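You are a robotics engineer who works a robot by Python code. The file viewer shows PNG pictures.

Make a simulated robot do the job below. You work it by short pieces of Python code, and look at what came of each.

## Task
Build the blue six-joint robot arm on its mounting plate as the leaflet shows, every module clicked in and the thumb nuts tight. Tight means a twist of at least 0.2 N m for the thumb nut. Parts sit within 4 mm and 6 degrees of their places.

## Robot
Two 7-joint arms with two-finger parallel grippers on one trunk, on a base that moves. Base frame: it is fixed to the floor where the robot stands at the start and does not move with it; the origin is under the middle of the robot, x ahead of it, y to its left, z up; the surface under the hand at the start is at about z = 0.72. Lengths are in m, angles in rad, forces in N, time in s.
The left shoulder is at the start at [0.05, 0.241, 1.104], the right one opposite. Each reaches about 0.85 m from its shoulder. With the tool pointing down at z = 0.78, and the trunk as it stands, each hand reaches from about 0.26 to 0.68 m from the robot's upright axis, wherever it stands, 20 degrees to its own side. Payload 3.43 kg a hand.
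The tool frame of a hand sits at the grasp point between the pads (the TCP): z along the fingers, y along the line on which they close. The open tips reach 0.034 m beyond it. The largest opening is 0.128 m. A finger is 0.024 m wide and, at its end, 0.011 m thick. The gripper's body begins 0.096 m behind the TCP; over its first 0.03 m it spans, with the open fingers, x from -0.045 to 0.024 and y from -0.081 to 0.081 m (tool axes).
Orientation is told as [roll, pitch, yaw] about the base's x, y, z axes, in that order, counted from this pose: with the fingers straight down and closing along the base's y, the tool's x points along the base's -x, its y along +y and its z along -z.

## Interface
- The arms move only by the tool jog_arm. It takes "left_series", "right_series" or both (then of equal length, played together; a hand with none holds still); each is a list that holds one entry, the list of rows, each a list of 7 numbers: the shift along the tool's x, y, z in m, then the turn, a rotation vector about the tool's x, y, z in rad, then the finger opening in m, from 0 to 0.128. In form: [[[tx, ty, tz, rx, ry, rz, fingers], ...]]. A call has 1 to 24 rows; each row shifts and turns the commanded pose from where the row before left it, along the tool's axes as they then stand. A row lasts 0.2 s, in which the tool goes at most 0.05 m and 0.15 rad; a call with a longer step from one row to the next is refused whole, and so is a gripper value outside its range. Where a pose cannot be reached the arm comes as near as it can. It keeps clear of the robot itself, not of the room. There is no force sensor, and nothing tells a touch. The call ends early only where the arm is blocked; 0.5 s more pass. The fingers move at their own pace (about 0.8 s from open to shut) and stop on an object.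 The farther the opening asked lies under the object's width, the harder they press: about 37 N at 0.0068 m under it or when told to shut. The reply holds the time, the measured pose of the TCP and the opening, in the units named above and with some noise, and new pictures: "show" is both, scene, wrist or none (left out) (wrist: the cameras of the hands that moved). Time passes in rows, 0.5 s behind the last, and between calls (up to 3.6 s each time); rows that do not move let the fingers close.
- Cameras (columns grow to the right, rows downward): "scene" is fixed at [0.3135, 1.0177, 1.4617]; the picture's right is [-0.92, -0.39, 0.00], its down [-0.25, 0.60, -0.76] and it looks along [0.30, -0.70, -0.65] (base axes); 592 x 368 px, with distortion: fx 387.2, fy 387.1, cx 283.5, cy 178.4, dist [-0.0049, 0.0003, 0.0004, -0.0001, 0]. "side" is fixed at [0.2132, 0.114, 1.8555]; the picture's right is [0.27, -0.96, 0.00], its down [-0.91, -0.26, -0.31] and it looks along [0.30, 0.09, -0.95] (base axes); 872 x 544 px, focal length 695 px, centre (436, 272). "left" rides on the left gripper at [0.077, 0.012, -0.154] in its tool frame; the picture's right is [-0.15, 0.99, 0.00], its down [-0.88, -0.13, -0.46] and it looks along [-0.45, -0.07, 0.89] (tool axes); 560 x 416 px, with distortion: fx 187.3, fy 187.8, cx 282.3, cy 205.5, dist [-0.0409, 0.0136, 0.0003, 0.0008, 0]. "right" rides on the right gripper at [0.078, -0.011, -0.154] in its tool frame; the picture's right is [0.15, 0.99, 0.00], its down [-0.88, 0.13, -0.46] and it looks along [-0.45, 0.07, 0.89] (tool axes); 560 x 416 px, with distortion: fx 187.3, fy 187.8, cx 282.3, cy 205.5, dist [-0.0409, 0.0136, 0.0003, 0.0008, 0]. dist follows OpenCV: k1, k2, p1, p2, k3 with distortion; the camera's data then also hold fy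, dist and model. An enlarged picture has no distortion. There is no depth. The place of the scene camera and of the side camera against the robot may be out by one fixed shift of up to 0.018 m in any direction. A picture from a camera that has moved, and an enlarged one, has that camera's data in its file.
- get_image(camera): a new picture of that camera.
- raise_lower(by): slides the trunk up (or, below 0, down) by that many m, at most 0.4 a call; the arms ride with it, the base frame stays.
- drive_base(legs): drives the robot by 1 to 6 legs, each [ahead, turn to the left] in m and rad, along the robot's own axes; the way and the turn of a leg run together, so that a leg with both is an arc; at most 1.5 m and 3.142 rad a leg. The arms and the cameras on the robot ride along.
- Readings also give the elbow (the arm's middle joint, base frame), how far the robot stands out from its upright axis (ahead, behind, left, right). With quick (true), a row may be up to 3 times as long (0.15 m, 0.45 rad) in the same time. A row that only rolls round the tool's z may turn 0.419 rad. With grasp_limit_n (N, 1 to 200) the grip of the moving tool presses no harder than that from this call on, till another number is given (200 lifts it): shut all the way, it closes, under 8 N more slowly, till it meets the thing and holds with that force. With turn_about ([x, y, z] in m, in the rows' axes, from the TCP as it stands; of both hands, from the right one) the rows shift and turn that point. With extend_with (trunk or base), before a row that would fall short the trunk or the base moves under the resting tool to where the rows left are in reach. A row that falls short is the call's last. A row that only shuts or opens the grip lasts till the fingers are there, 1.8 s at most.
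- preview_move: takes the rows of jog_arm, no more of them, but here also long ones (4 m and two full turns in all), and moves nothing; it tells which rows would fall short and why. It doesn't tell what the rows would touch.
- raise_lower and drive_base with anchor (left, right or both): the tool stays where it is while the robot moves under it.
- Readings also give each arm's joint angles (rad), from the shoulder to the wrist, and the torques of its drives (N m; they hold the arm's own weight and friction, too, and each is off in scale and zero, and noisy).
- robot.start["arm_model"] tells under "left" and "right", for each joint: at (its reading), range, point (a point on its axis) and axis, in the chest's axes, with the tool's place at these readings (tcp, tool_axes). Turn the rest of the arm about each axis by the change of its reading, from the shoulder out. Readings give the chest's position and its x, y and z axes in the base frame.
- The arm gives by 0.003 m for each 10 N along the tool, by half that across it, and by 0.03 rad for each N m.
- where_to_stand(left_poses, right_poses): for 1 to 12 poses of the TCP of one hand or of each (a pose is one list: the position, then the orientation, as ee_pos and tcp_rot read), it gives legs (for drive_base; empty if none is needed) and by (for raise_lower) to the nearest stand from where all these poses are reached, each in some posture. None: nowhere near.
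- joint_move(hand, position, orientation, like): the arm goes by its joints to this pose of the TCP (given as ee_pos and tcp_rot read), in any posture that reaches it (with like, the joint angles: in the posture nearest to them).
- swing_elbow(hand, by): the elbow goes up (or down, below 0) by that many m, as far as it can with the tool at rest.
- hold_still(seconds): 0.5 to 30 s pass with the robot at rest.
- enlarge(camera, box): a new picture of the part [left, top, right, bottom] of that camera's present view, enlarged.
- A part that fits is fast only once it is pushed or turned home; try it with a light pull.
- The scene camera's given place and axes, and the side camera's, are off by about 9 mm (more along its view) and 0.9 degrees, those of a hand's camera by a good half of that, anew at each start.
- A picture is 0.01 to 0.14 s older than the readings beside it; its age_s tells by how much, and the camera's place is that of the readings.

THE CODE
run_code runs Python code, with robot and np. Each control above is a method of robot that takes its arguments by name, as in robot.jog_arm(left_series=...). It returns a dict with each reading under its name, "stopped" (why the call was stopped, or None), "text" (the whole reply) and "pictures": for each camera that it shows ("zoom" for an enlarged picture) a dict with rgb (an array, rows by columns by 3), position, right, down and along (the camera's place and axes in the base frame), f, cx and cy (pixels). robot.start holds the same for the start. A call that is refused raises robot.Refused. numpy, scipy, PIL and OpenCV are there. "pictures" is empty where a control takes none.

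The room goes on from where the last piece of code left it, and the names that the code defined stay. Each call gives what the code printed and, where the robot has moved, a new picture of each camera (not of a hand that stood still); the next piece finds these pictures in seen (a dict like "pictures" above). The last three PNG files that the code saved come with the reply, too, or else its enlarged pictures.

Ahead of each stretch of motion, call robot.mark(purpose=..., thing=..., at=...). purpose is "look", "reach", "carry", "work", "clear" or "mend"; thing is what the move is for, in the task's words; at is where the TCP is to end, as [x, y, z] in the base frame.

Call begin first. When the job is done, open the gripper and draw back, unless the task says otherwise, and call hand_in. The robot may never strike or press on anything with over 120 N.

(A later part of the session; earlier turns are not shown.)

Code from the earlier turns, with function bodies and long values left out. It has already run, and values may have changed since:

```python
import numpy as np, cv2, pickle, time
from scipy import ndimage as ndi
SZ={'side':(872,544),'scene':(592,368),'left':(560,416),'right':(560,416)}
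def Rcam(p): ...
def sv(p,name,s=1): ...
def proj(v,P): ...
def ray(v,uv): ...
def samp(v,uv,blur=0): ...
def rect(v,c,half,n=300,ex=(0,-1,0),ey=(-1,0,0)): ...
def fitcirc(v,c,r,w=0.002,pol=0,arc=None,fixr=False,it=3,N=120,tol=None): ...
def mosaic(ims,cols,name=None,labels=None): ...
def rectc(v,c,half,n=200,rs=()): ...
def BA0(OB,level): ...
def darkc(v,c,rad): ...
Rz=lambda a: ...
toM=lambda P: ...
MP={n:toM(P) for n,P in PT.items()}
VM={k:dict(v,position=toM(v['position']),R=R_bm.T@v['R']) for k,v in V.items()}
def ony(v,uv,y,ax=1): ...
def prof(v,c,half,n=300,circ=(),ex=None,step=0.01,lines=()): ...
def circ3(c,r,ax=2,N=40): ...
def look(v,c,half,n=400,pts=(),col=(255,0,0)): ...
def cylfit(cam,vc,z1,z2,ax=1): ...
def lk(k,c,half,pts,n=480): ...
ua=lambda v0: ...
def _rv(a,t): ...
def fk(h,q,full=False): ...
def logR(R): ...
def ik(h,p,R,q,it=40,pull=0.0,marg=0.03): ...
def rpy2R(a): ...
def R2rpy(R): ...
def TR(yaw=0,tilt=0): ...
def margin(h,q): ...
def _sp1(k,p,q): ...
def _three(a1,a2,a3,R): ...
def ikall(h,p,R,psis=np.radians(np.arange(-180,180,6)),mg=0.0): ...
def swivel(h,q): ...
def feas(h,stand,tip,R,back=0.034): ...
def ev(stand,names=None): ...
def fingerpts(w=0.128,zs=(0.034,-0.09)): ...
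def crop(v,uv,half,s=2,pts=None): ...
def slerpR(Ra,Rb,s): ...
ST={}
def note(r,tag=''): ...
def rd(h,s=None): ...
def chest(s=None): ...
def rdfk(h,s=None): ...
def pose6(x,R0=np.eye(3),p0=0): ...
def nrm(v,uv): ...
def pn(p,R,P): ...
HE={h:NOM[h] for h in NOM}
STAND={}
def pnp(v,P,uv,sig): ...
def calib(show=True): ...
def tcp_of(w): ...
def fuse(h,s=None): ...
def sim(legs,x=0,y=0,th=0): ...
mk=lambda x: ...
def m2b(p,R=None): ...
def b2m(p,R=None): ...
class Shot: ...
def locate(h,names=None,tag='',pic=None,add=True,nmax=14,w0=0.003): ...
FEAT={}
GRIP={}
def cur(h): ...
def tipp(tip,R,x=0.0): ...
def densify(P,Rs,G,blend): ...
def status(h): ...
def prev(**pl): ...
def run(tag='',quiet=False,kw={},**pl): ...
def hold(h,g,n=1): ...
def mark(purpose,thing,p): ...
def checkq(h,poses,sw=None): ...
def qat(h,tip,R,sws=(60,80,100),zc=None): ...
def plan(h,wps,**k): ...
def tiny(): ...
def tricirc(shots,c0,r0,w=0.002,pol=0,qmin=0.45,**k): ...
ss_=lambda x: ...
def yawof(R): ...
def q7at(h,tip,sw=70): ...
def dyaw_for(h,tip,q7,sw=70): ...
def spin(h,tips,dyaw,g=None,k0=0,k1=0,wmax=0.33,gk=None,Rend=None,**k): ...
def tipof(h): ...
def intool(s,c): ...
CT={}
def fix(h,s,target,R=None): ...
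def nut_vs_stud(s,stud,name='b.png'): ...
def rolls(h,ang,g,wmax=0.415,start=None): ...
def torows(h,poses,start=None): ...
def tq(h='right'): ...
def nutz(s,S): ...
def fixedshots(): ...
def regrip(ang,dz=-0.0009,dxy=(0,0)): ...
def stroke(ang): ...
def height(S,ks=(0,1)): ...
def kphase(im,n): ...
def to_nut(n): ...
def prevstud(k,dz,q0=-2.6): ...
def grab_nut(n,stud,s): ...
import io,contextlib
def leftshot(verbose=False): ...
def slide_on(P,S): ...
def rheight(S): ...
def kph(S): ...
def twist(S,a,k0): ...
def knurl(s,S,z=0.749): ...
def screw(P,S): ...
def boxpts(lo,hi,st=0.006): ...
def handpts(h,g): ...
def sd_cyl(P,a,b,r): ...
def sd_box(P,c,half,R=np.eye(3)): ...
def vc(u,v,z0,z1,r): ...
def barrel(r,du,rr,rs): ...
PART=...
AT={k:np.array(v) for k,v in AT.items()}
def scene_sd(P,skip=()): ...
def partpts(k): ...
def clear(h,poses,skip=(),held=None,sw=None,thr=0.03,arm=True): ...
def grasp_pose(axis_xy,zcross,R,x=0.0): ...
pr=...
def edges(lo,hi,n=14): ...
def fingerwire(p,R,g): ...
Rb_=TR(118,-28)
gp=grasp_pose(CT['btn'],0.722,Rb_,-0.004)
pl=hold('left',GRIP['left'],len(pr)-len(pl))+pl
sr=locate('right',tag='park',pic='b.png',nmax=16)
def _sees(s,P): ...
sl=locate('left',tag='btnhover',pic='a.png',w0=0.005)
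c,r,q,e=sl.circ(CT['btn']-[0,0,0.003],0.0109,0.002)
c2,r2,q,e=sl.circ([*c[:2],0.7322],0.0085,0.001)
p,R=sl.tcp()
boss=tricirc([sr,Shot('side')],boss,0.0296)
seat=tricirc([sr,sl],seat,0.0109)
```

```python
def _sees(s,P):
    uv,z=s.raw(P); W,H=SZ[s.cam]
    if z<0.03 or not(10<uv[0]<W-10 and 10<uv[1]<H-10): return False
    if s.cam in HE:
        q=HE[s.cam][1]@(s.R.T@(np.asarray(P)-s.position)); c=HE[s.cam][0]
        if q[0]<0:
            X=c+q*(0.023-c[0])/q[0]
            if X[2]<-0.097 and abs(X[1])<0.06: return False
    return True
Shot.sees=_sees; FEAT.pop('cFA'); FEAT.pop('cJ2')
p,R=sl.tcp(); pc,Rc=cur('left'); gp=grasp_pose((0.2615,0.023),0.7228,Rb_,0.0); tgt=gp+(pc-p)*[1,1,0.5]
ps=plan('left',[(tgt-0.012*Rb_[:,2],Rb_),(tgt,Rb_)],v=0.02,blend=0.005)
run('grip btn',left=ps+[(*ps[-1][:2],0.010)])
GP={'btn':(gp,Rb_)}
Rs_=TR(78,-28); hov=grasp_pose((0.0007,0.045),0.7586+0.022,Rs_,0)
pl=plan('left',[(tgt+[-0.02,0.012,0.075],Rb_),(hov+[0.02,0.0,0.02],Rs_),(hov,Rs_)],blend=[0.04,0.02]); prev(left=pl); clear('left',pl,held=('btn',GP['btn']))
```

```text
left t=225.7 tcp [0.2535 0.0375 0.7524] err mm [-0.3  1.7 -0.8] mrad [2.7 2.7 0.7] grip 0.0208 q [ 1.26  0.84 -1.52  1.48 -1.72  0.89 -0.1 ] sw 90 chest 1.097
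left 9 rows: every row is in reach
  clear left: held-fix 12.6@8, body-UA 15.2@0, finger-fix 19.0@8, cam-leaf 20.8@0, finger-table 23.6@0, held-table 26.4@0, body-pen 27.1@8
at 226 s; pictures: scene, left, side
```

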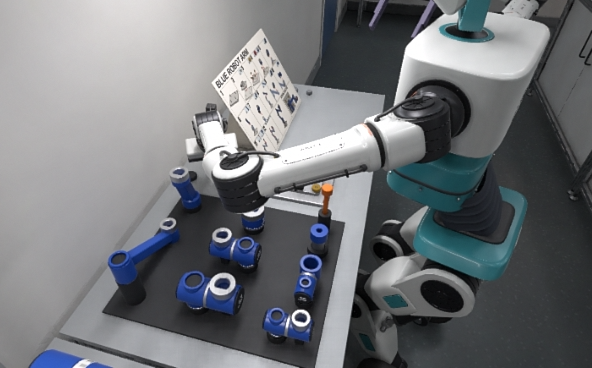

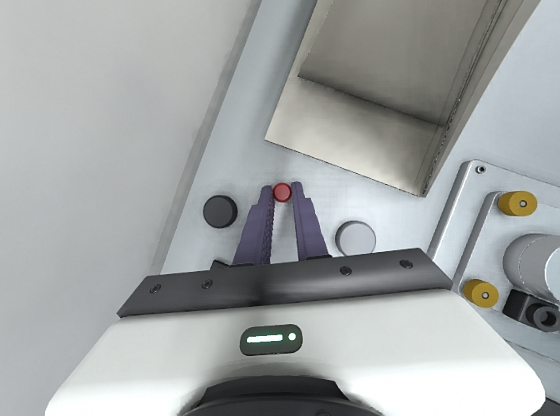

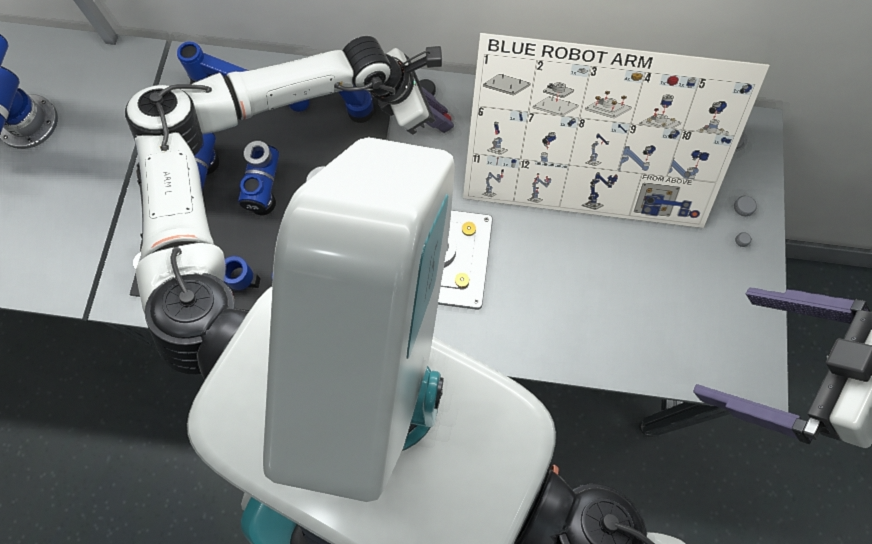

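```python
mark('carry','red button',hov-[0,0,0.022])
run('carry btn',left=pl)
def rightshot(verbose=False,names=None):
    f=io.StringIO()
    with contextlib.redirect_stdout(f): s=locate('right',names=names,add=False,nmax=14)
    if verbose: print(f.getvalue())
    return s
sl=locate('left',tag='btnseat'); sr=rightshot(True)
boss=tricirc([sl,sr],[0.0008,0,0.7658],0.0296)
p,R=sl.tcp(); b0=p+R@(Rb_.T@(np.array([0.2615,0.023,0.7322])-gp)); print(b0)
c,r,q,e=sl.circ(b0-[0,0,0.003],0.011,0.0015); print(c,r,q); c2,r2,q,e=sl.circ([*c[:2],b0[2]],0.008,0.001); print(c2,r2,q)
mosaic([sl.rect(c,0.02,400,[r]),sr.prof(b0-[0,0,0.018],0.025,400,step=0.005,circ=[(c2,0.008),([boss[0],boss[1]+0.045,0.7558],0.011)])],2,'a.png');
```

```text
left t=227.9 tcp [0.0029 0.0629 0.8082] err mm [-1.1  2.3 -2.4] mrad [2.8 0.9 2.2] grip 0.0208 q [ 1.27  1.22 -1.53  2.29 -1.62  1.01 -0.4 ] sw 91 chest 1.097
left n 7 res nutC:0.4 nutA:0.6 s_nl:0.8 nutD:0.5 s_fl:0.7 s_nr:0.1 s_fr:0.2 | sd [0.8 0.8 0.4 3.2 2.9 1. ]
   tcp [0.0028 0.0627 0.8093] vis-read mm [-0.1 -0.2  1.1] mrad [-0.3  0.7 -0.6]
right n 7 res s_nr:0.2 nutA:0.3 nutD:0.1 s_fr:0.2 nutC:0.4 s_nl:0.3 nutB:0.2 | sd [1.8 1.1 1.9 2.5 2.5 2.1]
   tcp [-0.1821 -0.3915  1.0549] vis-read mm [-0.4 -1.4  0.7] mrad [ 1.3 -0.8  0.3]

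  tri [ 0.001  -0.0002  0.7658] ['29.58/0.91', '30.10/0.83'] [0.04 0.04]
[-0.0005  0.0472  0.7887]
[-0.0008  0.0466  0.7857] 0.011018754453870338 0.75
[-0.0007  0.0465  0.7887] 0.007805290247997754 1.0
at 228 s; pictures: scene, left, side, z.png, a.png
```

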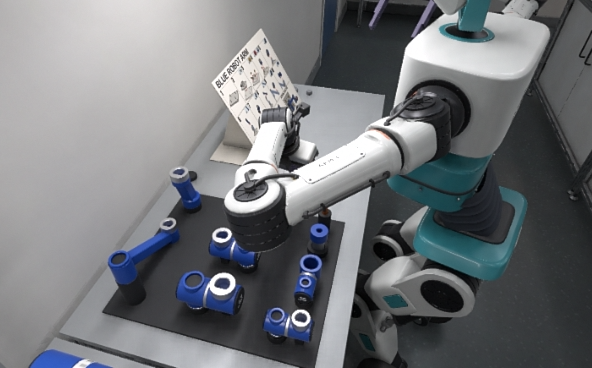

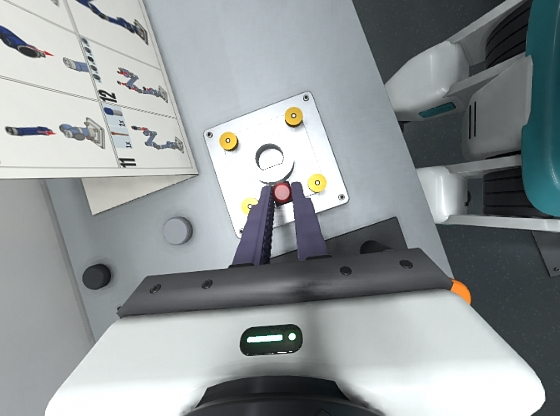

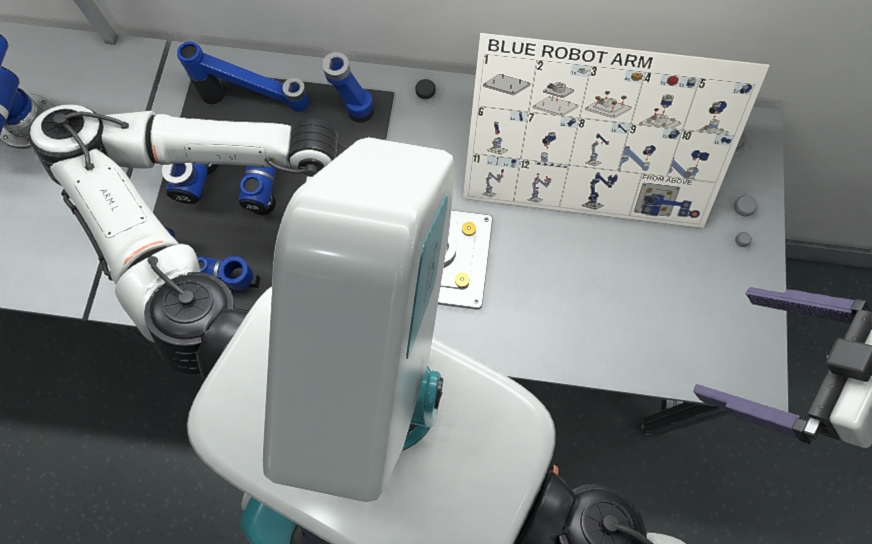

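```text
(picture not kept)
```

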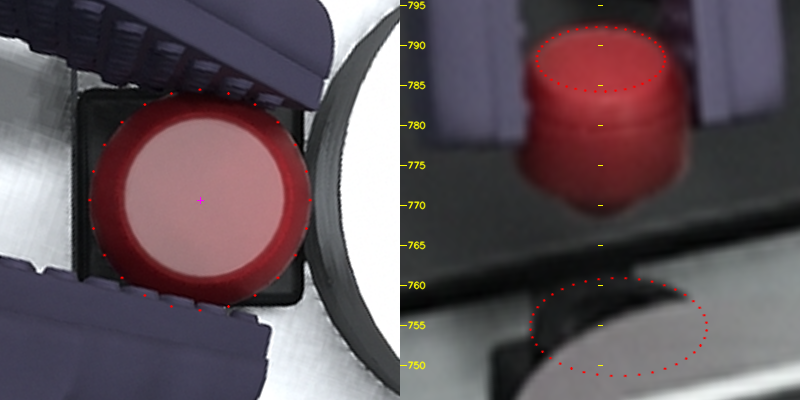

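```python
lib=r'''
def force(h,tau0):
    q=np.array(ST[h+'_joint angles']); J=fk(h,q,True)[2]; d=np.array(ST[h+'_joint torques'])-tau0
    F=np.linalg.lstsq(J[:3].T,d,rcond=None)[0]; return STAND[0][1].T@chest()[1]@F   # what the hand exerts (map)
def err(h): return b2m(fuse(h)[0])-cur(h)[0]
def vline(h,xy,R,zs): return [(*m2b([xy[0],xy[1],z],R),GRIP[h]) for z in zs]
def insert(h,d,R=None,depth=0.006,press=0.005,v=0.018,name=''):
    """d: the part's way to its seat (map). slow over the last depth, then press"""
    pc,Rc=cur(h); R=Rc if R is None else R; T=pc+d; e0=err(h); tau=np.array(ST[h+'_joint torques'])
    ps=plan(h,[(T+[0,0,max(depth+0.004,min(-d[2]-0.008,depth+0.012))],R),(T+[0,0,depth+0.002],R)],v=v,blend=0.003,vend=0.4)
    n=int(np.ceil((depth+0.002+press)/0.0045)); ps+=vline(h,T,R,T[2]+np.linspace(depth+0.002,-press,n+1)[1:])
    run('press '+name,**{h:ps}); print('   err change mm',np.round((err(h)-e0)*1e3,1),'force',np.round(force(h,tau),1)); return T,R,e0,tau
def goz(h,st,dz,tag='',n=2):
    T,R,e0,tau=st; z0=cur(h)[0][2]; run(tag,quiet=True,**{h:vline(h,T,R,np.linspace(z0,T[2]+dz,n+1)[1:])})
    print('   %s dz %.1f: tcp at %.1f mm from seat, err change mm'%(tag,dz*1e3,(dz+(err(h)-e0)[2])*1e3),np.round((err(h)-e0)*1e3,1),'force',np.round(force(h,tau),1),'grip',ST[h+'_grip_width'])
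'''
open('lib14.py','w').write(lib); exec(lib)
seat=np.array([0.0009,0.0448,0.7558]); mark('work','red button',cur('left')[0]-[0,0,0.021])
st=insert('left',seat+[0,0,0.012]-c2,name='btn')
sr=rightshot(); im1=sr.prof(seat+[0,0,0.008],0.02,400,step=0.005,circ=[(seat+[0,0,0.012],0.008)])
sl=locate('left',add=False); sv(np.hstack([im1,sl.rect(seat+[0,0,0.012],0.02,400,[0.008])]),'a.png')
```

```text
left t=229.2 tcp [0.0034 0.062  0.789 ] err mm [-2.2  3.1  4.2] mrad [-3.3 -1.4 -1.8] grip 0.0208 q [ 1.23  1.2  -1.55  2.26 -1.66  0.96 -0.43] sw 92 chest 1.097
   err change mm [-1.1  0.8  6.6] force [ 2.   0.1 -9.8]
left n 7 res nutC:0.3 s_nl:0.8 nutA:0.4 nutD:0.3 s_fl:0.2 s_nr:0.2 s_fr:0.4 | sd [0.7 0.7 0.3 2.8 2.6 1. ]
   tcp [0.0046 0.0613 0.7893] vis-read mm [ 1.2 -0.7  0.3] mrad [-0.6  2.7  0.7]
at 229 s; pictures: scene, left, side, z.png, a.png
```

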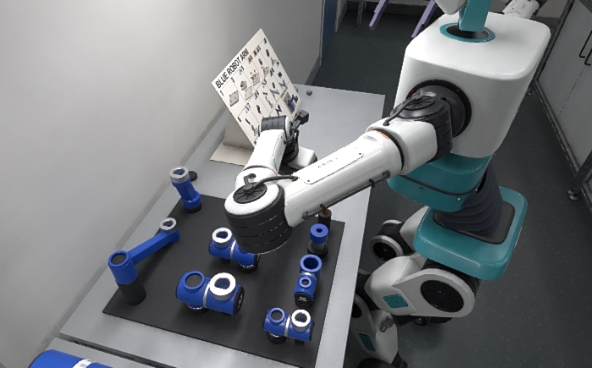

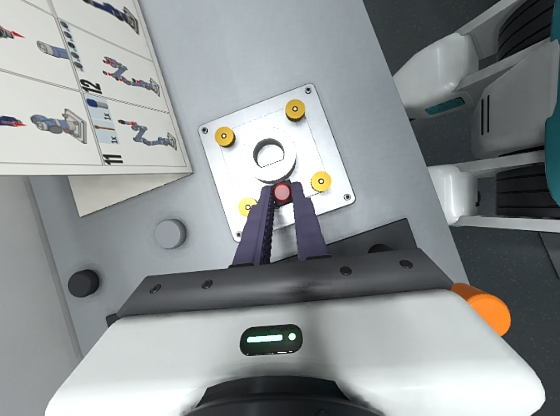

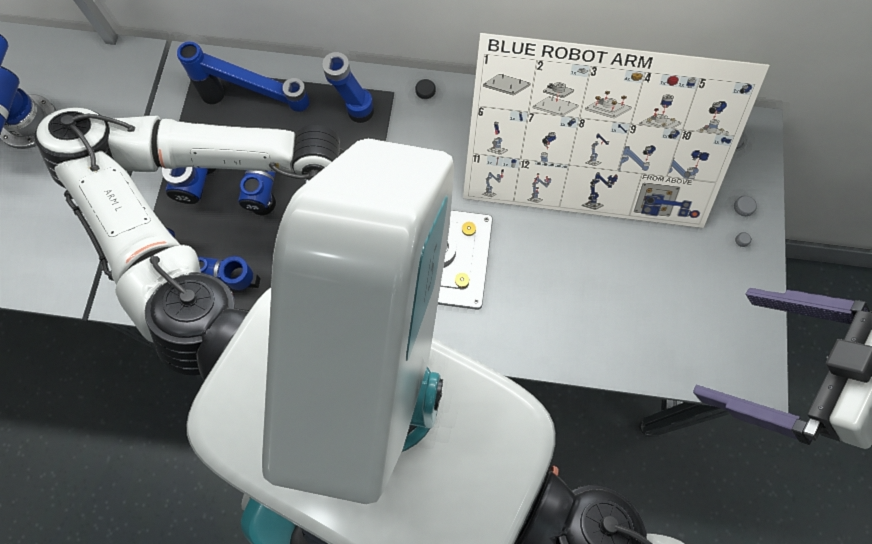

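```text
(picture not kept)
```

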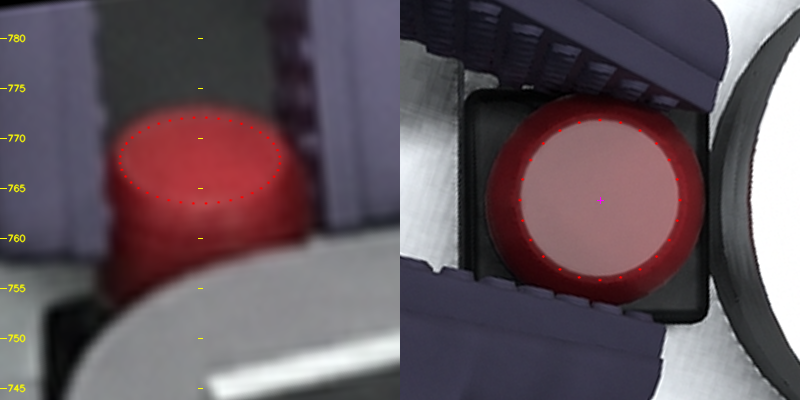

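```python
def topz(s,c,r,w=0.0015):
    """height of a level circle whose axis is known, from one slanted view"""
    v=s.view(c,r+0.005); cc,rr,q,e=fitcirc(v,c,r,w); d=ray(v,proj(v,cc)); t=((np.array(c[:2])-v['position'][:2])@d[:2])/(d[:2]@d[:2]); return np.round(v['position']+t*d,4),round(rr*1e3,2),round(q,2)
print(topz(sr,seat+[0,0,0.0128],0.008))
goz('left',st,-0.0105,'press more')
sr=rightshot(); print(topz(sr,seat+[0,0,0.0125],0.008)); im1=sr.prof(seat+[0,0,0.008],0.02,400,step=0.005,circ=[(seat+[0,0,0.012],0.008)])
goz('left',st,0.004,'pull',3)
sr=rightshot(); print(topz(sr,seat+[0,0,0.0125],0.008)); im2=sr.prof(seat+[0,0,0.008],0.02,400,step=0.005,circ=[(seat+[0,0,0.012],0.008)])
sv(np.hstack([im1,im2]),'a.png')
```

```text
(array([0.0007, 0.0449, 0.768 ]), np.float64(9.22), np.float64(0.91))
   press more dz -10.5: tcp at 1.1 mm from seat, err change mm [-0.8  1.2 11.6] force [  3.   -2.4 -19.1] grip 0.0208
(array([0.0007, 0.0449, 0.7679]), np.float64(9.22), np.float64(0.94))
   pull dz 4.0: tcp at 5.4 mm from seat, err change mm [ 1.  -0.7  1.4] force [-0.5  2.4  0.8] grip 0.0208
(array([0.0009, 0.0448, 0.7694]), np.float64(9.16), np.float64(0.59))
at 231 s; pictures: scene, left, side, z.png, a.png
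```

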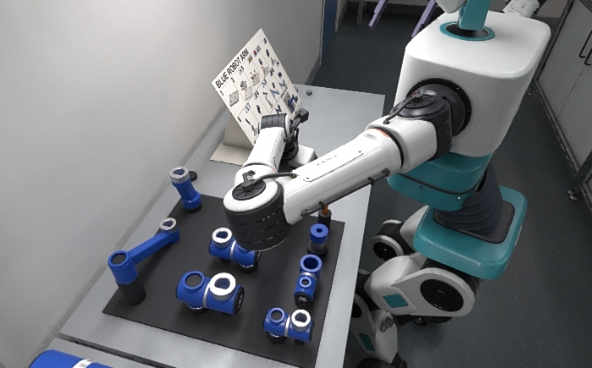

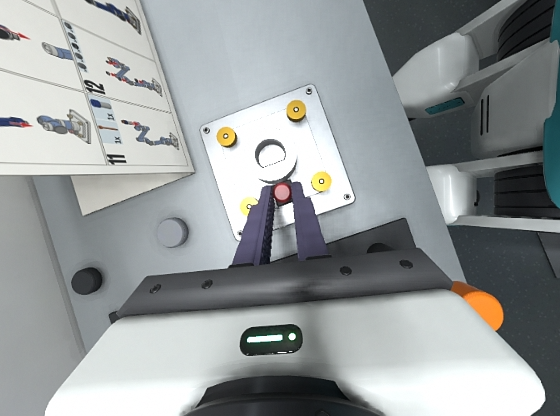

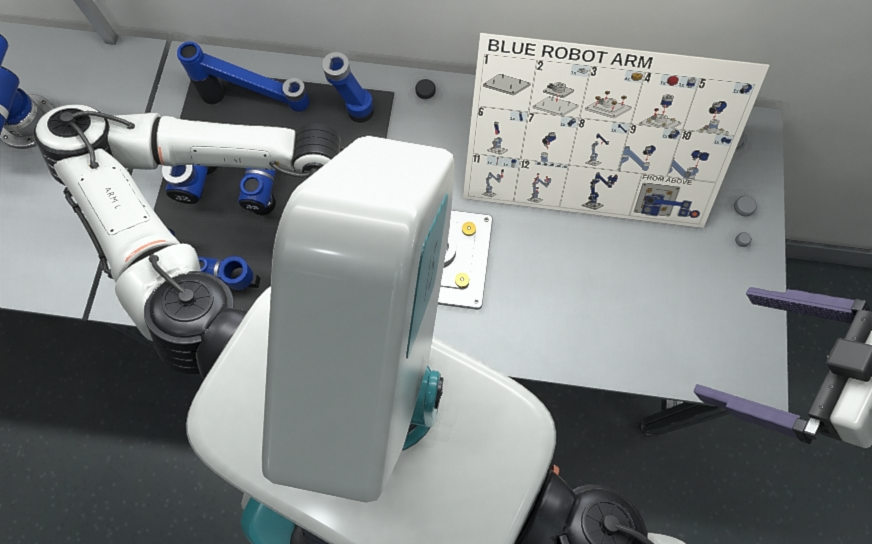

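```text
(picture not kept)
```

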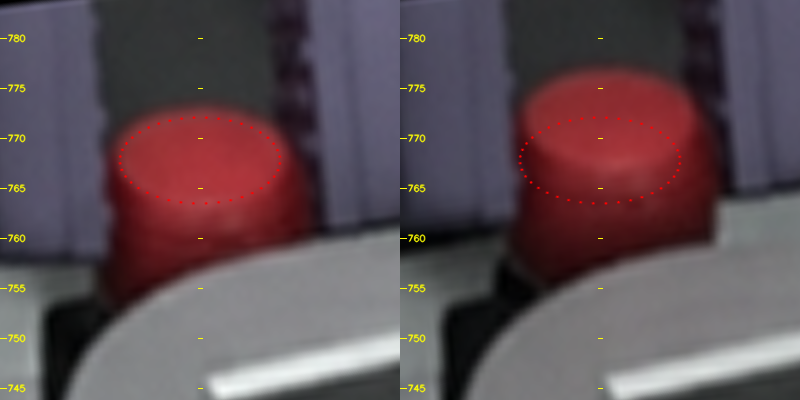

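```python
def redtop(s,c):
    im=prof(s.view(c,0.02),c,0.02,400,step=1).astype(float); y=(im[:,180:220,0]-im[:,180:220,1]).mean(1); y=ndi.gaussian_filter1d(y,2); k=np.argmax(y>y.max()/2); return c[2]+0.02-k*1e-4
cc=seat+[0,0,0.012]; print(redtop(sr,cc))
mark('work','red button',cur('left')[0]-[0,0,0.004])
T,R,e0,tau=st; st=(T,R,e0+[0,0,0.0014],tau)
run('repress',left=vline('left',T,R,T[2]+np.array([0.008,0.012,0.012,0.008,0.004,0.0,-0.004,-0.008,-0.011])))
print(np.round(force('left',tau),1),redtop(rightshot(),cc))
goz('left',st,0.0,'unload',3); print(redtop(rightshot(),cc))
goz('left',st,0.0018,'pull',2); print(redtop(rightshot(),cc)); tiny()
```

```text
0.7765000000000001
left t=232.8 tcp [0.0047 0.0611 0.7883] err mm [-0.9  2.2  9.6] mrad [-11.7   1.7  -1.2] grip 0.0208 q [ 1.22  1.2  -1.56  2.25 -1.66  0.94 -0.44] sw 92 chest 1.098
[  2.7  -1.5 -18.6] 0.7726000000000001
   unload dz 0.0: tcp at 0.2 mm from seat, err change mm [-0.6 -0.5  0.2] force [1.1 2.6 2.8] grip 0.0208
0.7726000000000001
   pull dz 1.8: tcp at 0.4 mm from seat, err change mm [-0.1 -0.6 -1.4] force [1.4 3.4 5. ] grip 0.0208
0.7727
at 234 s; pictures: scene, left, side, z.png
```

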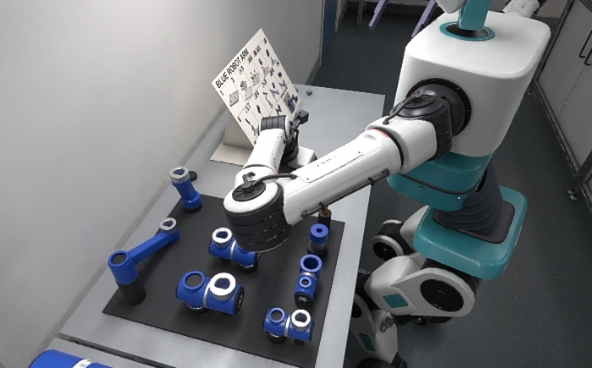

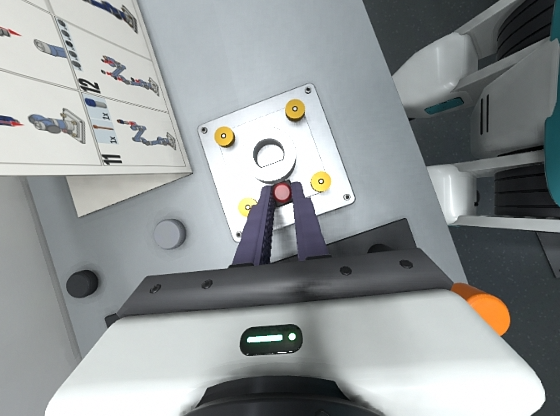

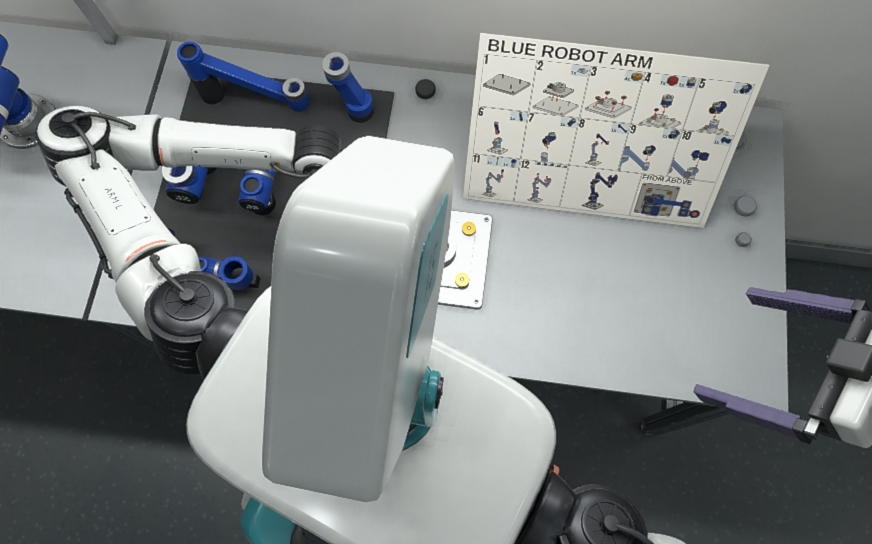

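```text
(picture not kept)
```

```python
AT['btn']=seat.copy(); FEAT['boss']=(boss,0.0296,0)
def release(h,st,g):
    T,R,e0,tau=st; return [(*m2b(T,R),GRIP[h]),(*m2b(T,R),g)]
def chain(h,pre,wps,**k):
    return pre+plan(h,wps,start=pre[-1],**k)
R1=TR(45); g1=tipp([*AT['J1'][:2],0.7517],R1); T,R=st[:2]
pl=chain('left',release('left',st,0.032),[(T-0.05*R[:,2]+[0,0,0.02],R),(g1+[0,0,0.085],R1,0.08),(g1+[0,0,0.05],R1)],blend=[0.03,0.04]); prev(left=pl); clear('left',pl+[(*m2b(g1,R1),0.08)])
mark('clear','red button',T+[0,0.02,0.06]); run('release btn',left=pl[:2],quiet=True)
mark('reach','module J1',g1); run('to J1',left=pl[2:])
sl=locate('left',tag='J1hover',pic='a.png'); c,r,q,e=sl.circ(MP['J1'],0.0283); print(c,r,q,intool(sl,c))
sr=rightshot(); print(redtop(sr,cc))
```

```text
left 11 rows: every row is in reach
  clear left: finger-btn -5.5@0, finger-fix -1.9@0, finger-J1 11.5@11, finger-plate 18.1@0, body-pen 20.5@0
left t=237.3 tcp [0.081  0.2061 0.8346] err mm [ 0.5  1.  -1.1] mrad [ 2.4 -2.2 -3.1] grip 0.0799 q [ 1.42  1.29 -1.49  2.14 -1.64  1.54 -1.16] sw 90 chest 1.101
left n 8 res J1:0.6 tool:0.4 nutB:0.6 s_fl:0.8 J5h:0.2 J5s:0.6 s_fr:0.1 J4s:0.4 | sd [0.8 0.2 0.1 0.8 3.1 0.4]
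   tcp [0.081  0.2062 0.8351] vis-read mm [-0.   0.1  0.6] mrad [1.1 1.5 1.6]
[0.0806 0.2052 0.7887] 0.02814848629633143 0.9833333333333333 [ 0.0011 -0.0005  0.0464]
0.7727
at 237 s; pictures: scene, left, side, a.png, z.png
```

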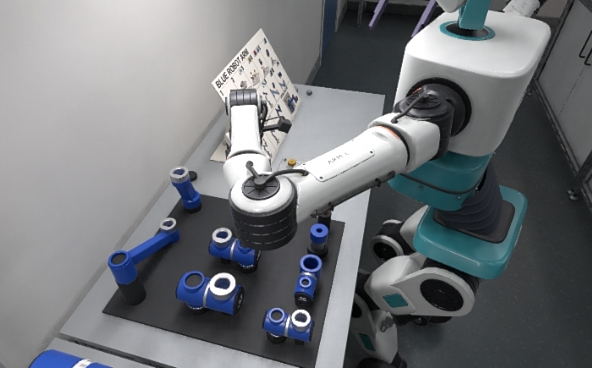

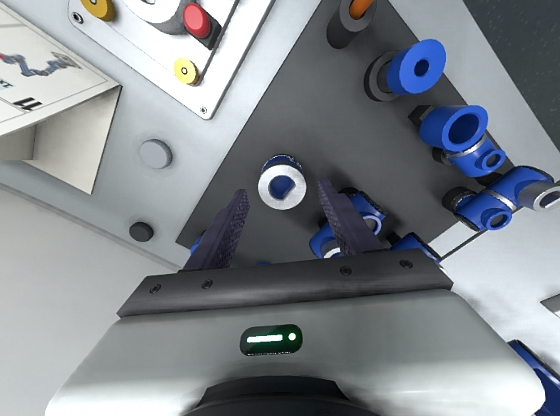

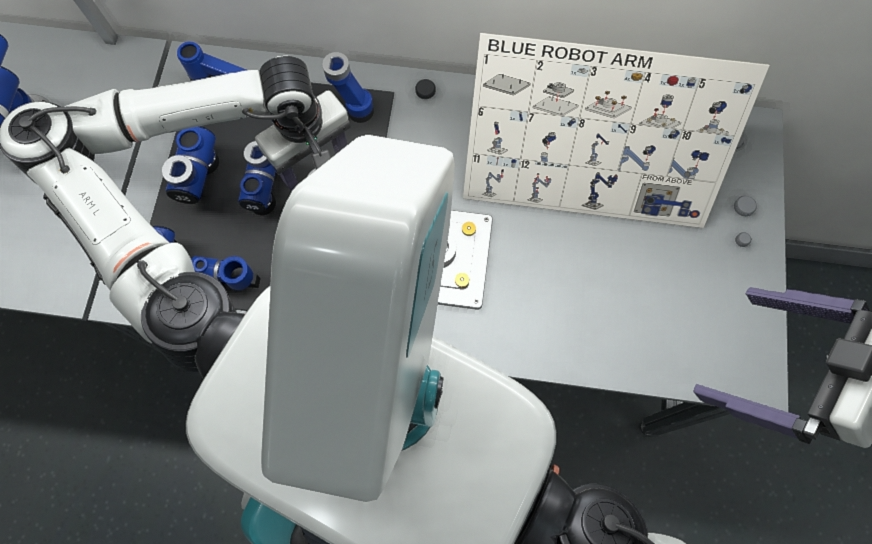

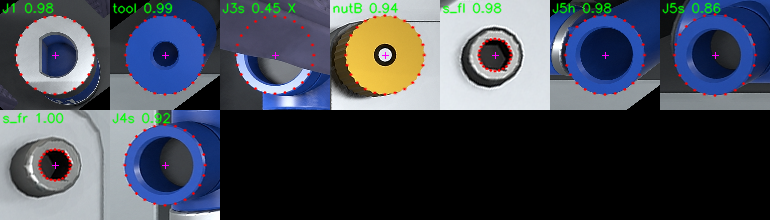

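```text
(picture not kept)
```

```python
def flatang(s,c,rh,show=None):
    """yaw (deg) of a D socket's flat, which should lie on the +v side; rh: radius of the chamfer's rim"""
    v=s.view(c,rh+0.004) if isinstance(s,Shot) else s; us=np.linspace(-.5*rh,.5*rh,41); vs=np.arange(.45*rh,.9*rh,0.00005)
    P=np.array(c)+np.stack(np.broadcast_arrays(us[:,None],vs[None,:],0.0),-1); im=samp(v,proj(v,P)); px=np.linalg.norm(np.array(c)-v['position'])/v['f']
    g=np.linalg.norm(ndi.gaussian_filter1d(im,max(px/0.00005*0.7,1.5),axis=1,order=1,mode='nearest'),axis=2)
    best=[]
    for a in np.radians(np.arange(-6,6.01,0.1)):
        sh=np.tan(a)*us/0.00005; pr=np.mean([np.interp(np.arange(len(vs))+d,np.arange(len(vs)),x,left=0,right=0) for d,x in zip(sh,np.minimum(g,np.percentile(g,99)))],0); best.append((pr.max(),a,vs[pr.argmax()]))
    b=max(best); return round(np.degrees(b[1]),2),round(b[2]*1e3,1)
def grip(h,s,gp,R,g,tag,via=None,v=0.025):
    """from the hover to the grasp pose (corrected by what the camera sees), then shut"""
    p,Rv=s.tcp(); pc,Rc=cur(h); R1=R@Rv.T@Rc; tgt=gp+pc-p; b=(cur(h)[0]-tgt); b/=np.linalg.norm(b)
    u=via if via is not None else (b if abs(b[2])<0.98 else np.array([0,0,1.]))
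    ps=plan(h,[(tgt+u*np.linalg.norm(pc-tgt)*0.7,R1),(tgt,R1)],v=v,blend=0.005)
    run('grip '+tag,**{h:ps+[(*ps[-1][:2],g)]}); GP[tag]=(gp,R); return tgt,R1
def heldat(s,name,P):
    """where the point P of the part (as it lay) is now"""
    p,R=s.tcp(); gp,Rg=GP[name]; return p+(np.asarray(P)-gp)@Rg@R.T
print('J1 flat',flatang(sl,MP['J1'],0.017),flatang(VM['side0'],MP['J1'],0.017),'boss flat',flatang(sr,boss,0.017))
tgt,Rt=grip('left',sl,g1,R1,0.045,'J1'); FEAT.pop('J1')
SEAT={'J1':np.array([boss[0],boss[1],0.7658])}
d=SEAT['J1']-AT['J1']
pl=plan('left',[(tgt+[0,0,0.03],Rt),(tgt+[0,0,0.08],Rt),(tgt+d+[0,0,0.05],Rt),(tgt+d+[0,0,0.026],Rt)],blend=[0.001,0.04,0.02],v=0.04); prev(left=pl); clear('left',pl,held=('J1',GP['J1']))
```

```text
J1 flat (np.float64(-0.0), np.float64(9.4)) (np.float64(-0.0), np.float64(9.4)) boss flat (np.float64(-0.0), np.float64(8.4))
left t=239.2 tcp [0.0801 0.2045 0.7852] err mm [ 0.1  0.5 -1. ] mrad [ 6.3 -3.1 -4.2] grip 0.0566 q [ 1.32  1.27 -1.55  2.11 -1.75  1.43 -1.15] sw 93 chest 1.101
left 10 rows: every row is in reach
  clear left: held-fix 3.0@0, held-btn 22.4@9, held-table 22.7@0
at 239 s; pictures: scene, left, side
```

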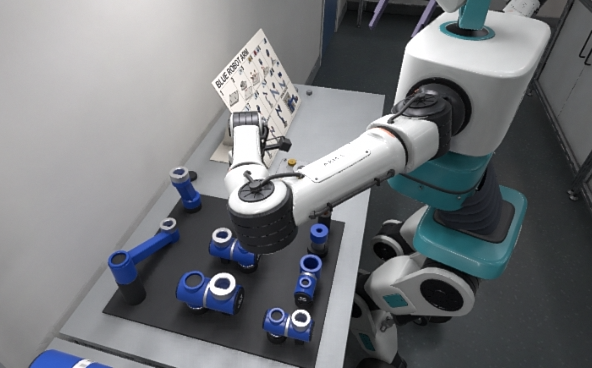

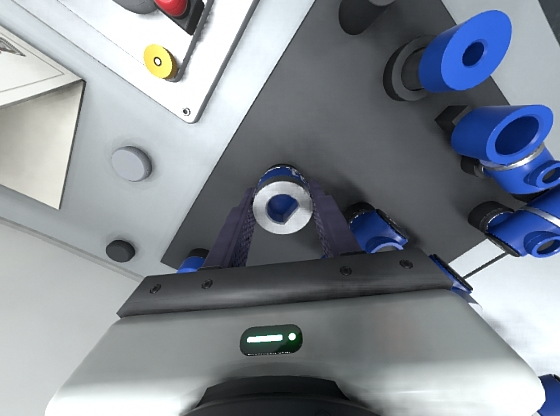

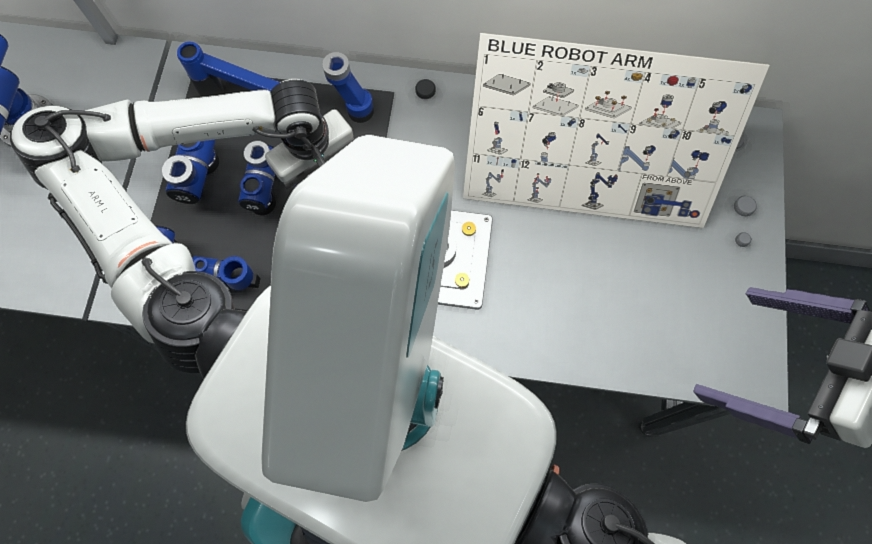

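```python
mark('carry','module J1',tgt+d)
run('carry J1',left=pl)
sl=locate('left',tag='J1over'); sr=rightshot()
c0=heldat(sl,'J1',MP['J1']); P=tricirc([sl,sr],c0,0.0283); print(c0,P,flatang(sl,P,0.017))
b=P-[0,0,0.052]
sv(np.hstack([sl.rect(P,0.04,450,[0.0283]),sr.prof(b,0.045,450,circ=[(P,0.0285),(b,0.0285),(b-[0,0,0.016],0.014),(SEAT['J1'],0.017)])]),'a.png')
```

```text
left t=241.6 tcp [-0.0001  0.0013  0.8397] err mm [-0.6  2.6 -1.7] mrad [ 1.   2.4 -1.6] grip 0.0566 q [ 1.5   0.6  -1.54  2.09 -1.62  1.59 -0.52] sw 87 chest 1.093
left n 8 res nutA:0.8 nutC:0.2 s_nr:0.2 nutD:0.2 s_nl:0.5 s_fr:0.4 J5h:0.3 J5s:0.2 | sd [1.  0.3 0.4 1.2 3.8 0.6]
   tcp [0.0003 0.0013 0.8395] vis-read mm [ 0.3  0.  -0.2] mrad [-0.5  1.6  0.6]
  tri [0.0003 0.0015 0.843 ] ['28.17/0.71', '28.46/0.77'] [0.12 0.12]
[0.0003 0.0013 0.8425] [0.0003 0.0015 0.843 ] (np.float64(-0.0), np.float64(11.2))
at 242 s; pictures: scene, left, side, z.png, a.png
```

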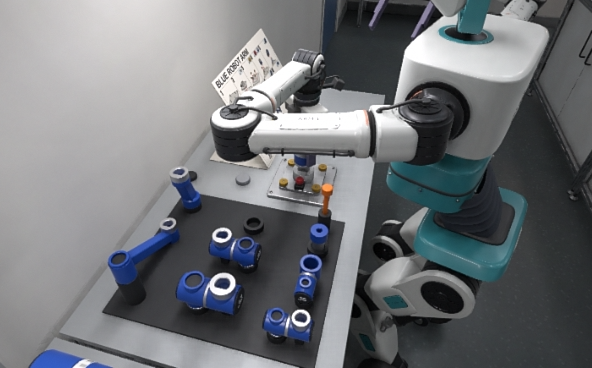

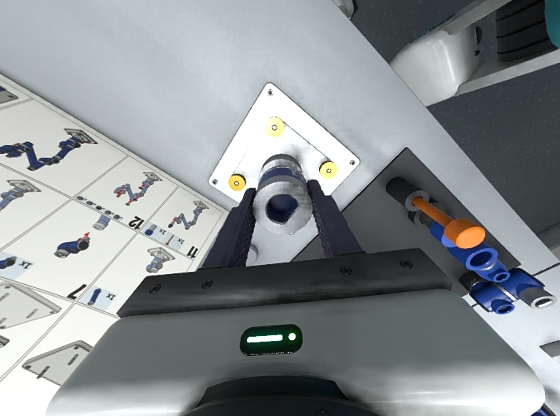

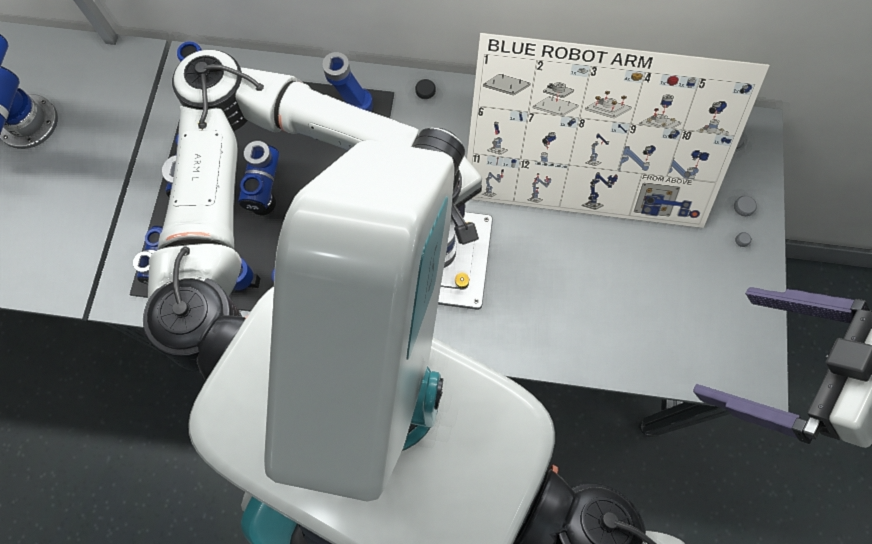

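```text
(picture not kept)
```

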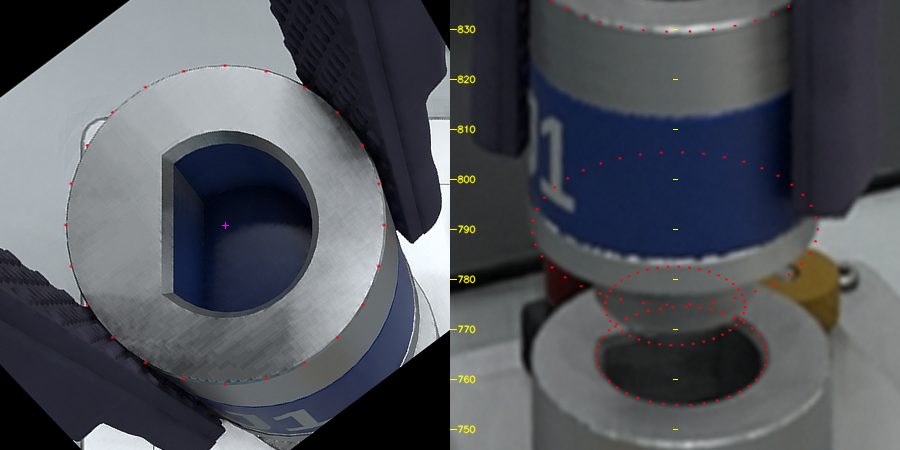

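```python
tp_=SEAT['J1']+[0,0,0.050]; mark('work','module J1',cur('left')[0]+tp_-P)
st=insert('left',tp_-P,depth=0.016,press=0.009,name='J1')
sr=rightshot(); sc=Shot('scene'); print(topz(sr,tp_,0.0284,0.003))
sv(np.hstack([s_.prof(SEAT['J1']+[0,0,0.01],0.05,450,circ=[(tp_,0.0285),(SEAT['J1'],0.0285)]) for s_ in (sr,sc)]),'a.png')
```

```text
left t=243.7 tcp [ 0.0014 -0.0007  0.8116] err mm [0.1 2.4 6.4] mrad [ 4.8 -1.  -4.6] grip 0.0566 q [ 1.45  0.59 -1.58  2.07 -1.69  1.55 -0.53] sw 87 chest 1.093
   err change mm [ 0.8 -0.2  8.1] force [ -1.2  -6.7 -13.9]
(array([ 0.0013, -0.0003,  0.8161]), np.float64(28.83), np.float64(0.78))
at 244 s; pictures: scene, left, side, z.png, a.png
```

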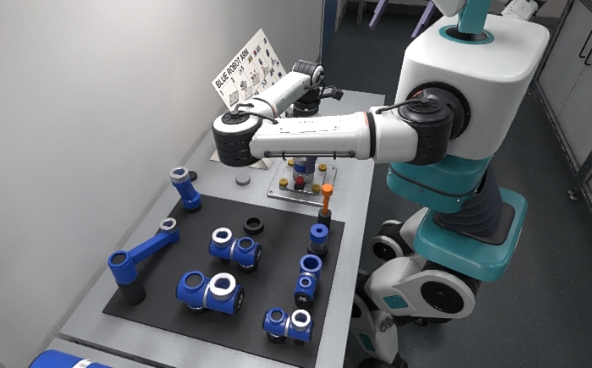

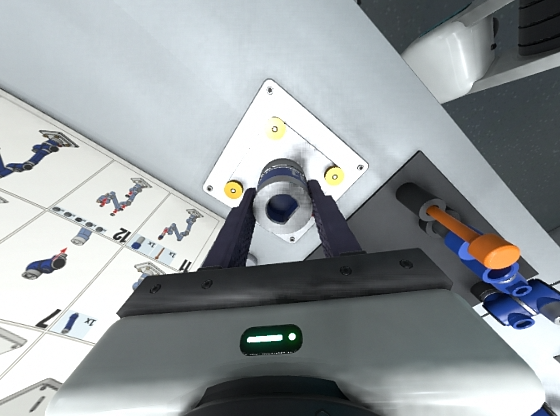

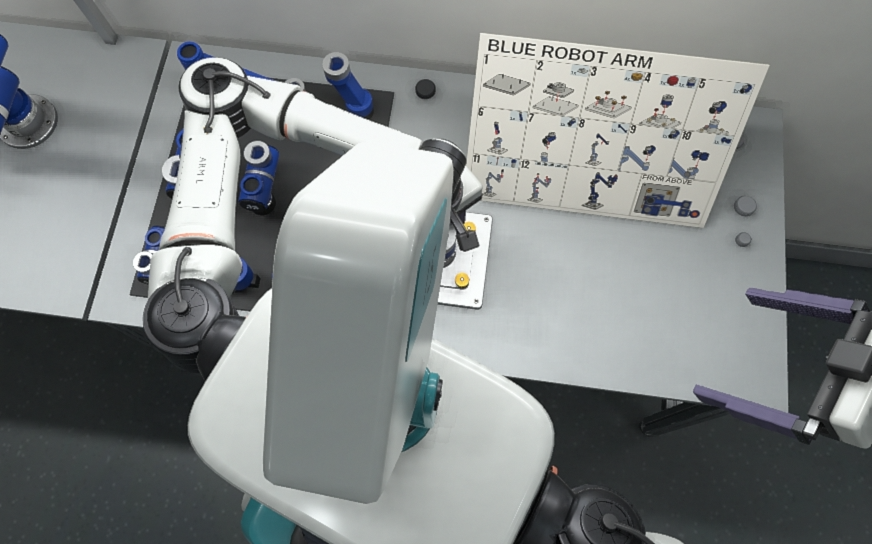

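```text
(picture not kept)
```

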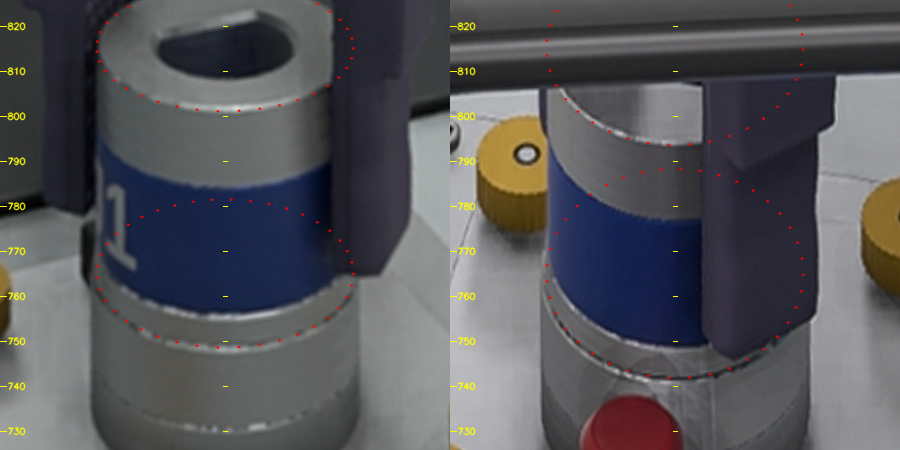

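```python
goz('left',st,0.0022,'pull',3); sr=rightshot(); print(topz(sr,tp_,0.0284,0.003)); tiny()
```

```text
pull dz 2.2: tcp at -0.5 mm from seat, err change mm [-0.   0.1 -2.7] force [-3.3 -0.5 10.3] grip 0.0566
(array([ 0.0015, -0.0004,  0.8159]), np.float64(28.75), np.float64(0.76))
at 244 s; pictures: scene, side, z.png
```

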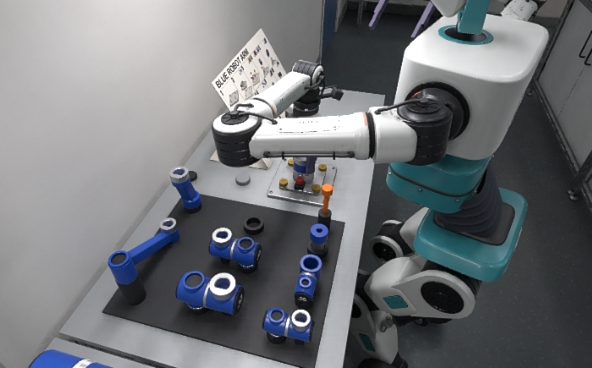

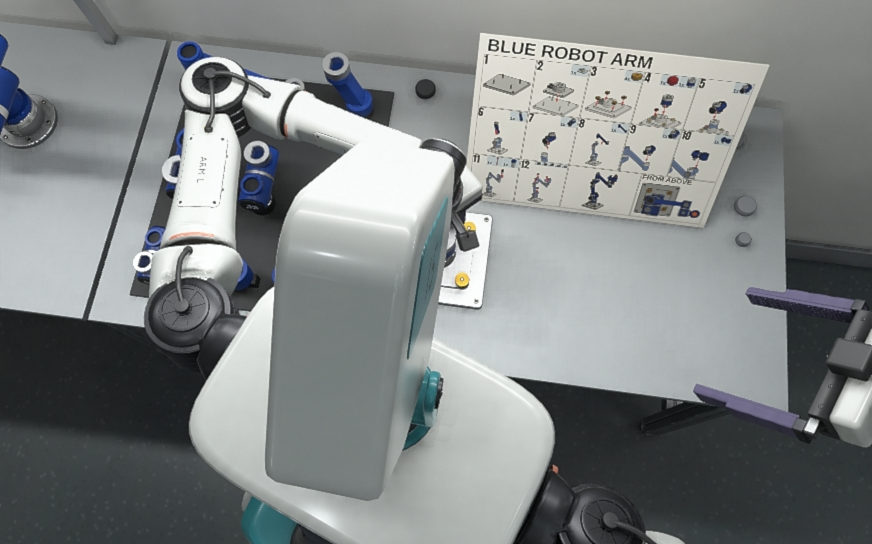

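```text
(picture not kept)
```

```python
def barrel(r,du,rr,rs): return [((-np.sign(du)*(r+.005),0,r+.006),(du+np.sign(du)*(r+.005),0,r+.006),r),vc(0,0,0,2*r+.012,rs),vc(0,0,0,.012,r-.002),vc(du,0,r,2*r+.023,rr),vc(0,0,-.016,0,r*.5)]
PART.update(J1=[vc(0,0,0,.05,.0285)],J2=barrel(.028,-.062,.025,.021),J3=barrel(.024,.054,.021,.018),J4=barrel(.020,-.046,.017,.015),
 UA=[vc(0,0,0,.021,.024),vc(0,.026,.095,.125,.022),((0,0,.016),(0,.026,.098),.021),vc(0,0,-.016,0,.014)],
 J5=[((0,.023,.025),(0,-.03,.025),.019),vc(0,0,0,.05,.013),vc(0,-.053,.006,.044,.023),vc(0,0,-.016,0,.01)])
for k in ['J2','J3','J4','J5','UA']: AT[k][2]=0.7387
AT['J1']=SEAT['J1'].copy(); FEAT.pop('boss')
def release(h,st,g,dz=0.0):
    T,R,e0,tau=st; return [(*m2b(T+[0,0,dz],R),GRIP[h]),(*m2b(T+[0,0,dz],R),g)]
R2=TR(0); g2=tipp([AT['J2'][0]-0.006,AT['J2'][1],0.756],R2); qat('left',g2-[0,0,0.034],R2,(70,90,110)); T,R=st[:2]
pl=chain('left',release('left',st,0.08),[(T+[0,0,0.085],R),(g2+[0,0,0.115],R2),(g2+[0,0,0.072],R2)],blend=[0.035,0.04]); prev(left=pl); clear('left',pl+[(*m2b(g2,R2),0.08)])
```

```text
sw 70 [(array([-0.41,  1.17,  0.56,  1.78, -1.91,  1.75, -2.8 ]), array([-0.17,  0.52,  0.98]))]
   sw 90 [(array([-1.05,  1.38,  0.94,  1.78, -1.69,  1.48, -2.74]), array([-0.17,  0.54,  1.06]))]
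   sw 110 [(array([ 0.57,  1.77, -0.92,  1.78, -1.47,  1.21, -2.74]), array([-0.15,  0.53,  1.13]))]
left 17 rows: every row is in reach
  clear left: finger-J1 -8.1@0, finger-J2 12.0@17, finger-fix 14.1@0, finger-btn 16.7@0
at 244 s; pictures: scene, side
```

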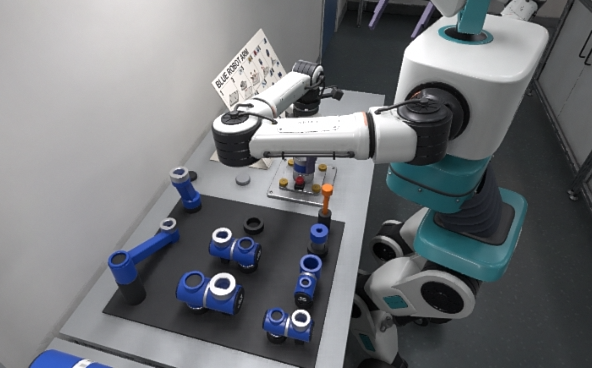

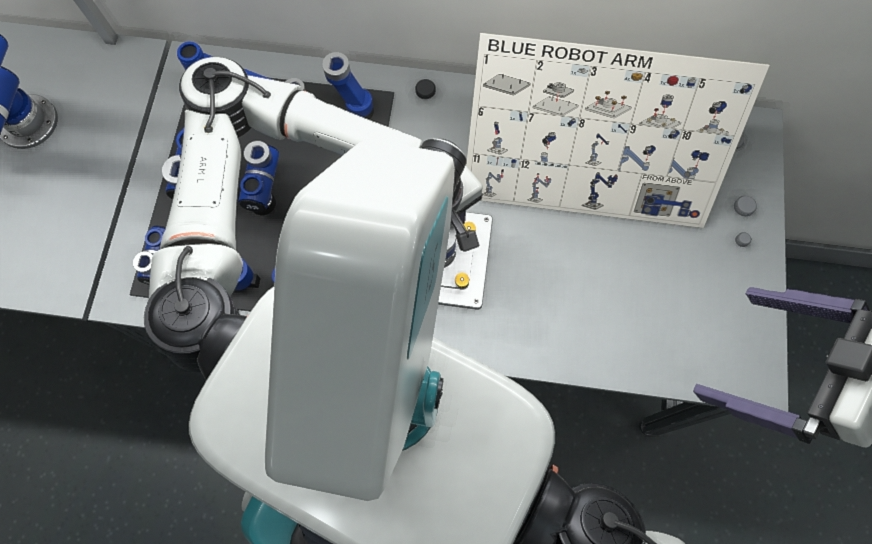

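```python
def prev(**pl):
    for h,poses in pl.items():
        ps=poses if len(poses)<=24 else [poses[int(i)] for i in np.linspace(0,len(poses)-1,24)]
        t=robot.preview_move(**{h+'_series':[torows(h,ps)]})['text']
        if 'every row is in reach' not in t: raise RuntimeError(t)
mark('clear','module J1',T+[0,0,0.07]); run('release J1',left=pl[:2],quiet=True)
mark('reach','module J2',g2); run('to J2',left=pl[2:])
sl=locate('left',tag='J2hover',pic='a.png'); sr=rightshot()
P=tricirc([sr,Shot('scene')],tp_,0.0284); FEAT['J1']=(tp_,0.0283,0); print(flatang(sr,tp_,0.017))
```

```text
left t=248.7 tcp [0.1147 0.4432 0.8613] err mm [ 0.2  3.  -0.7] mrad [-0.5 -4.9 -4. ] grip 0.0803 q [ 1.39  1.75 -1.38  1.79 -1.54  1.57 -2.75] sw 91 chest 1.090
left n 5 res J2r:0.3 J3s:0.5 J3r:0.2 s_fl:0.7 nutB:0.5 | sd [0.8 0.2 0.6 1.1 4.1 1. ]
   tcp [0.1142 0.4425 0.8614] vis-read mm [-0.5 -0.8  0.1] mrad [-0.9  2.   0.7]
  tri [ 0.0012 -0.0002  0.8159] ['28.63/0.99', '28.23/0.85'] [0.06 0.06]
(np.float64(-0.0), np.float64(8.1))
at 249 s; pictures: scene, left, side, a.png, z.png
```

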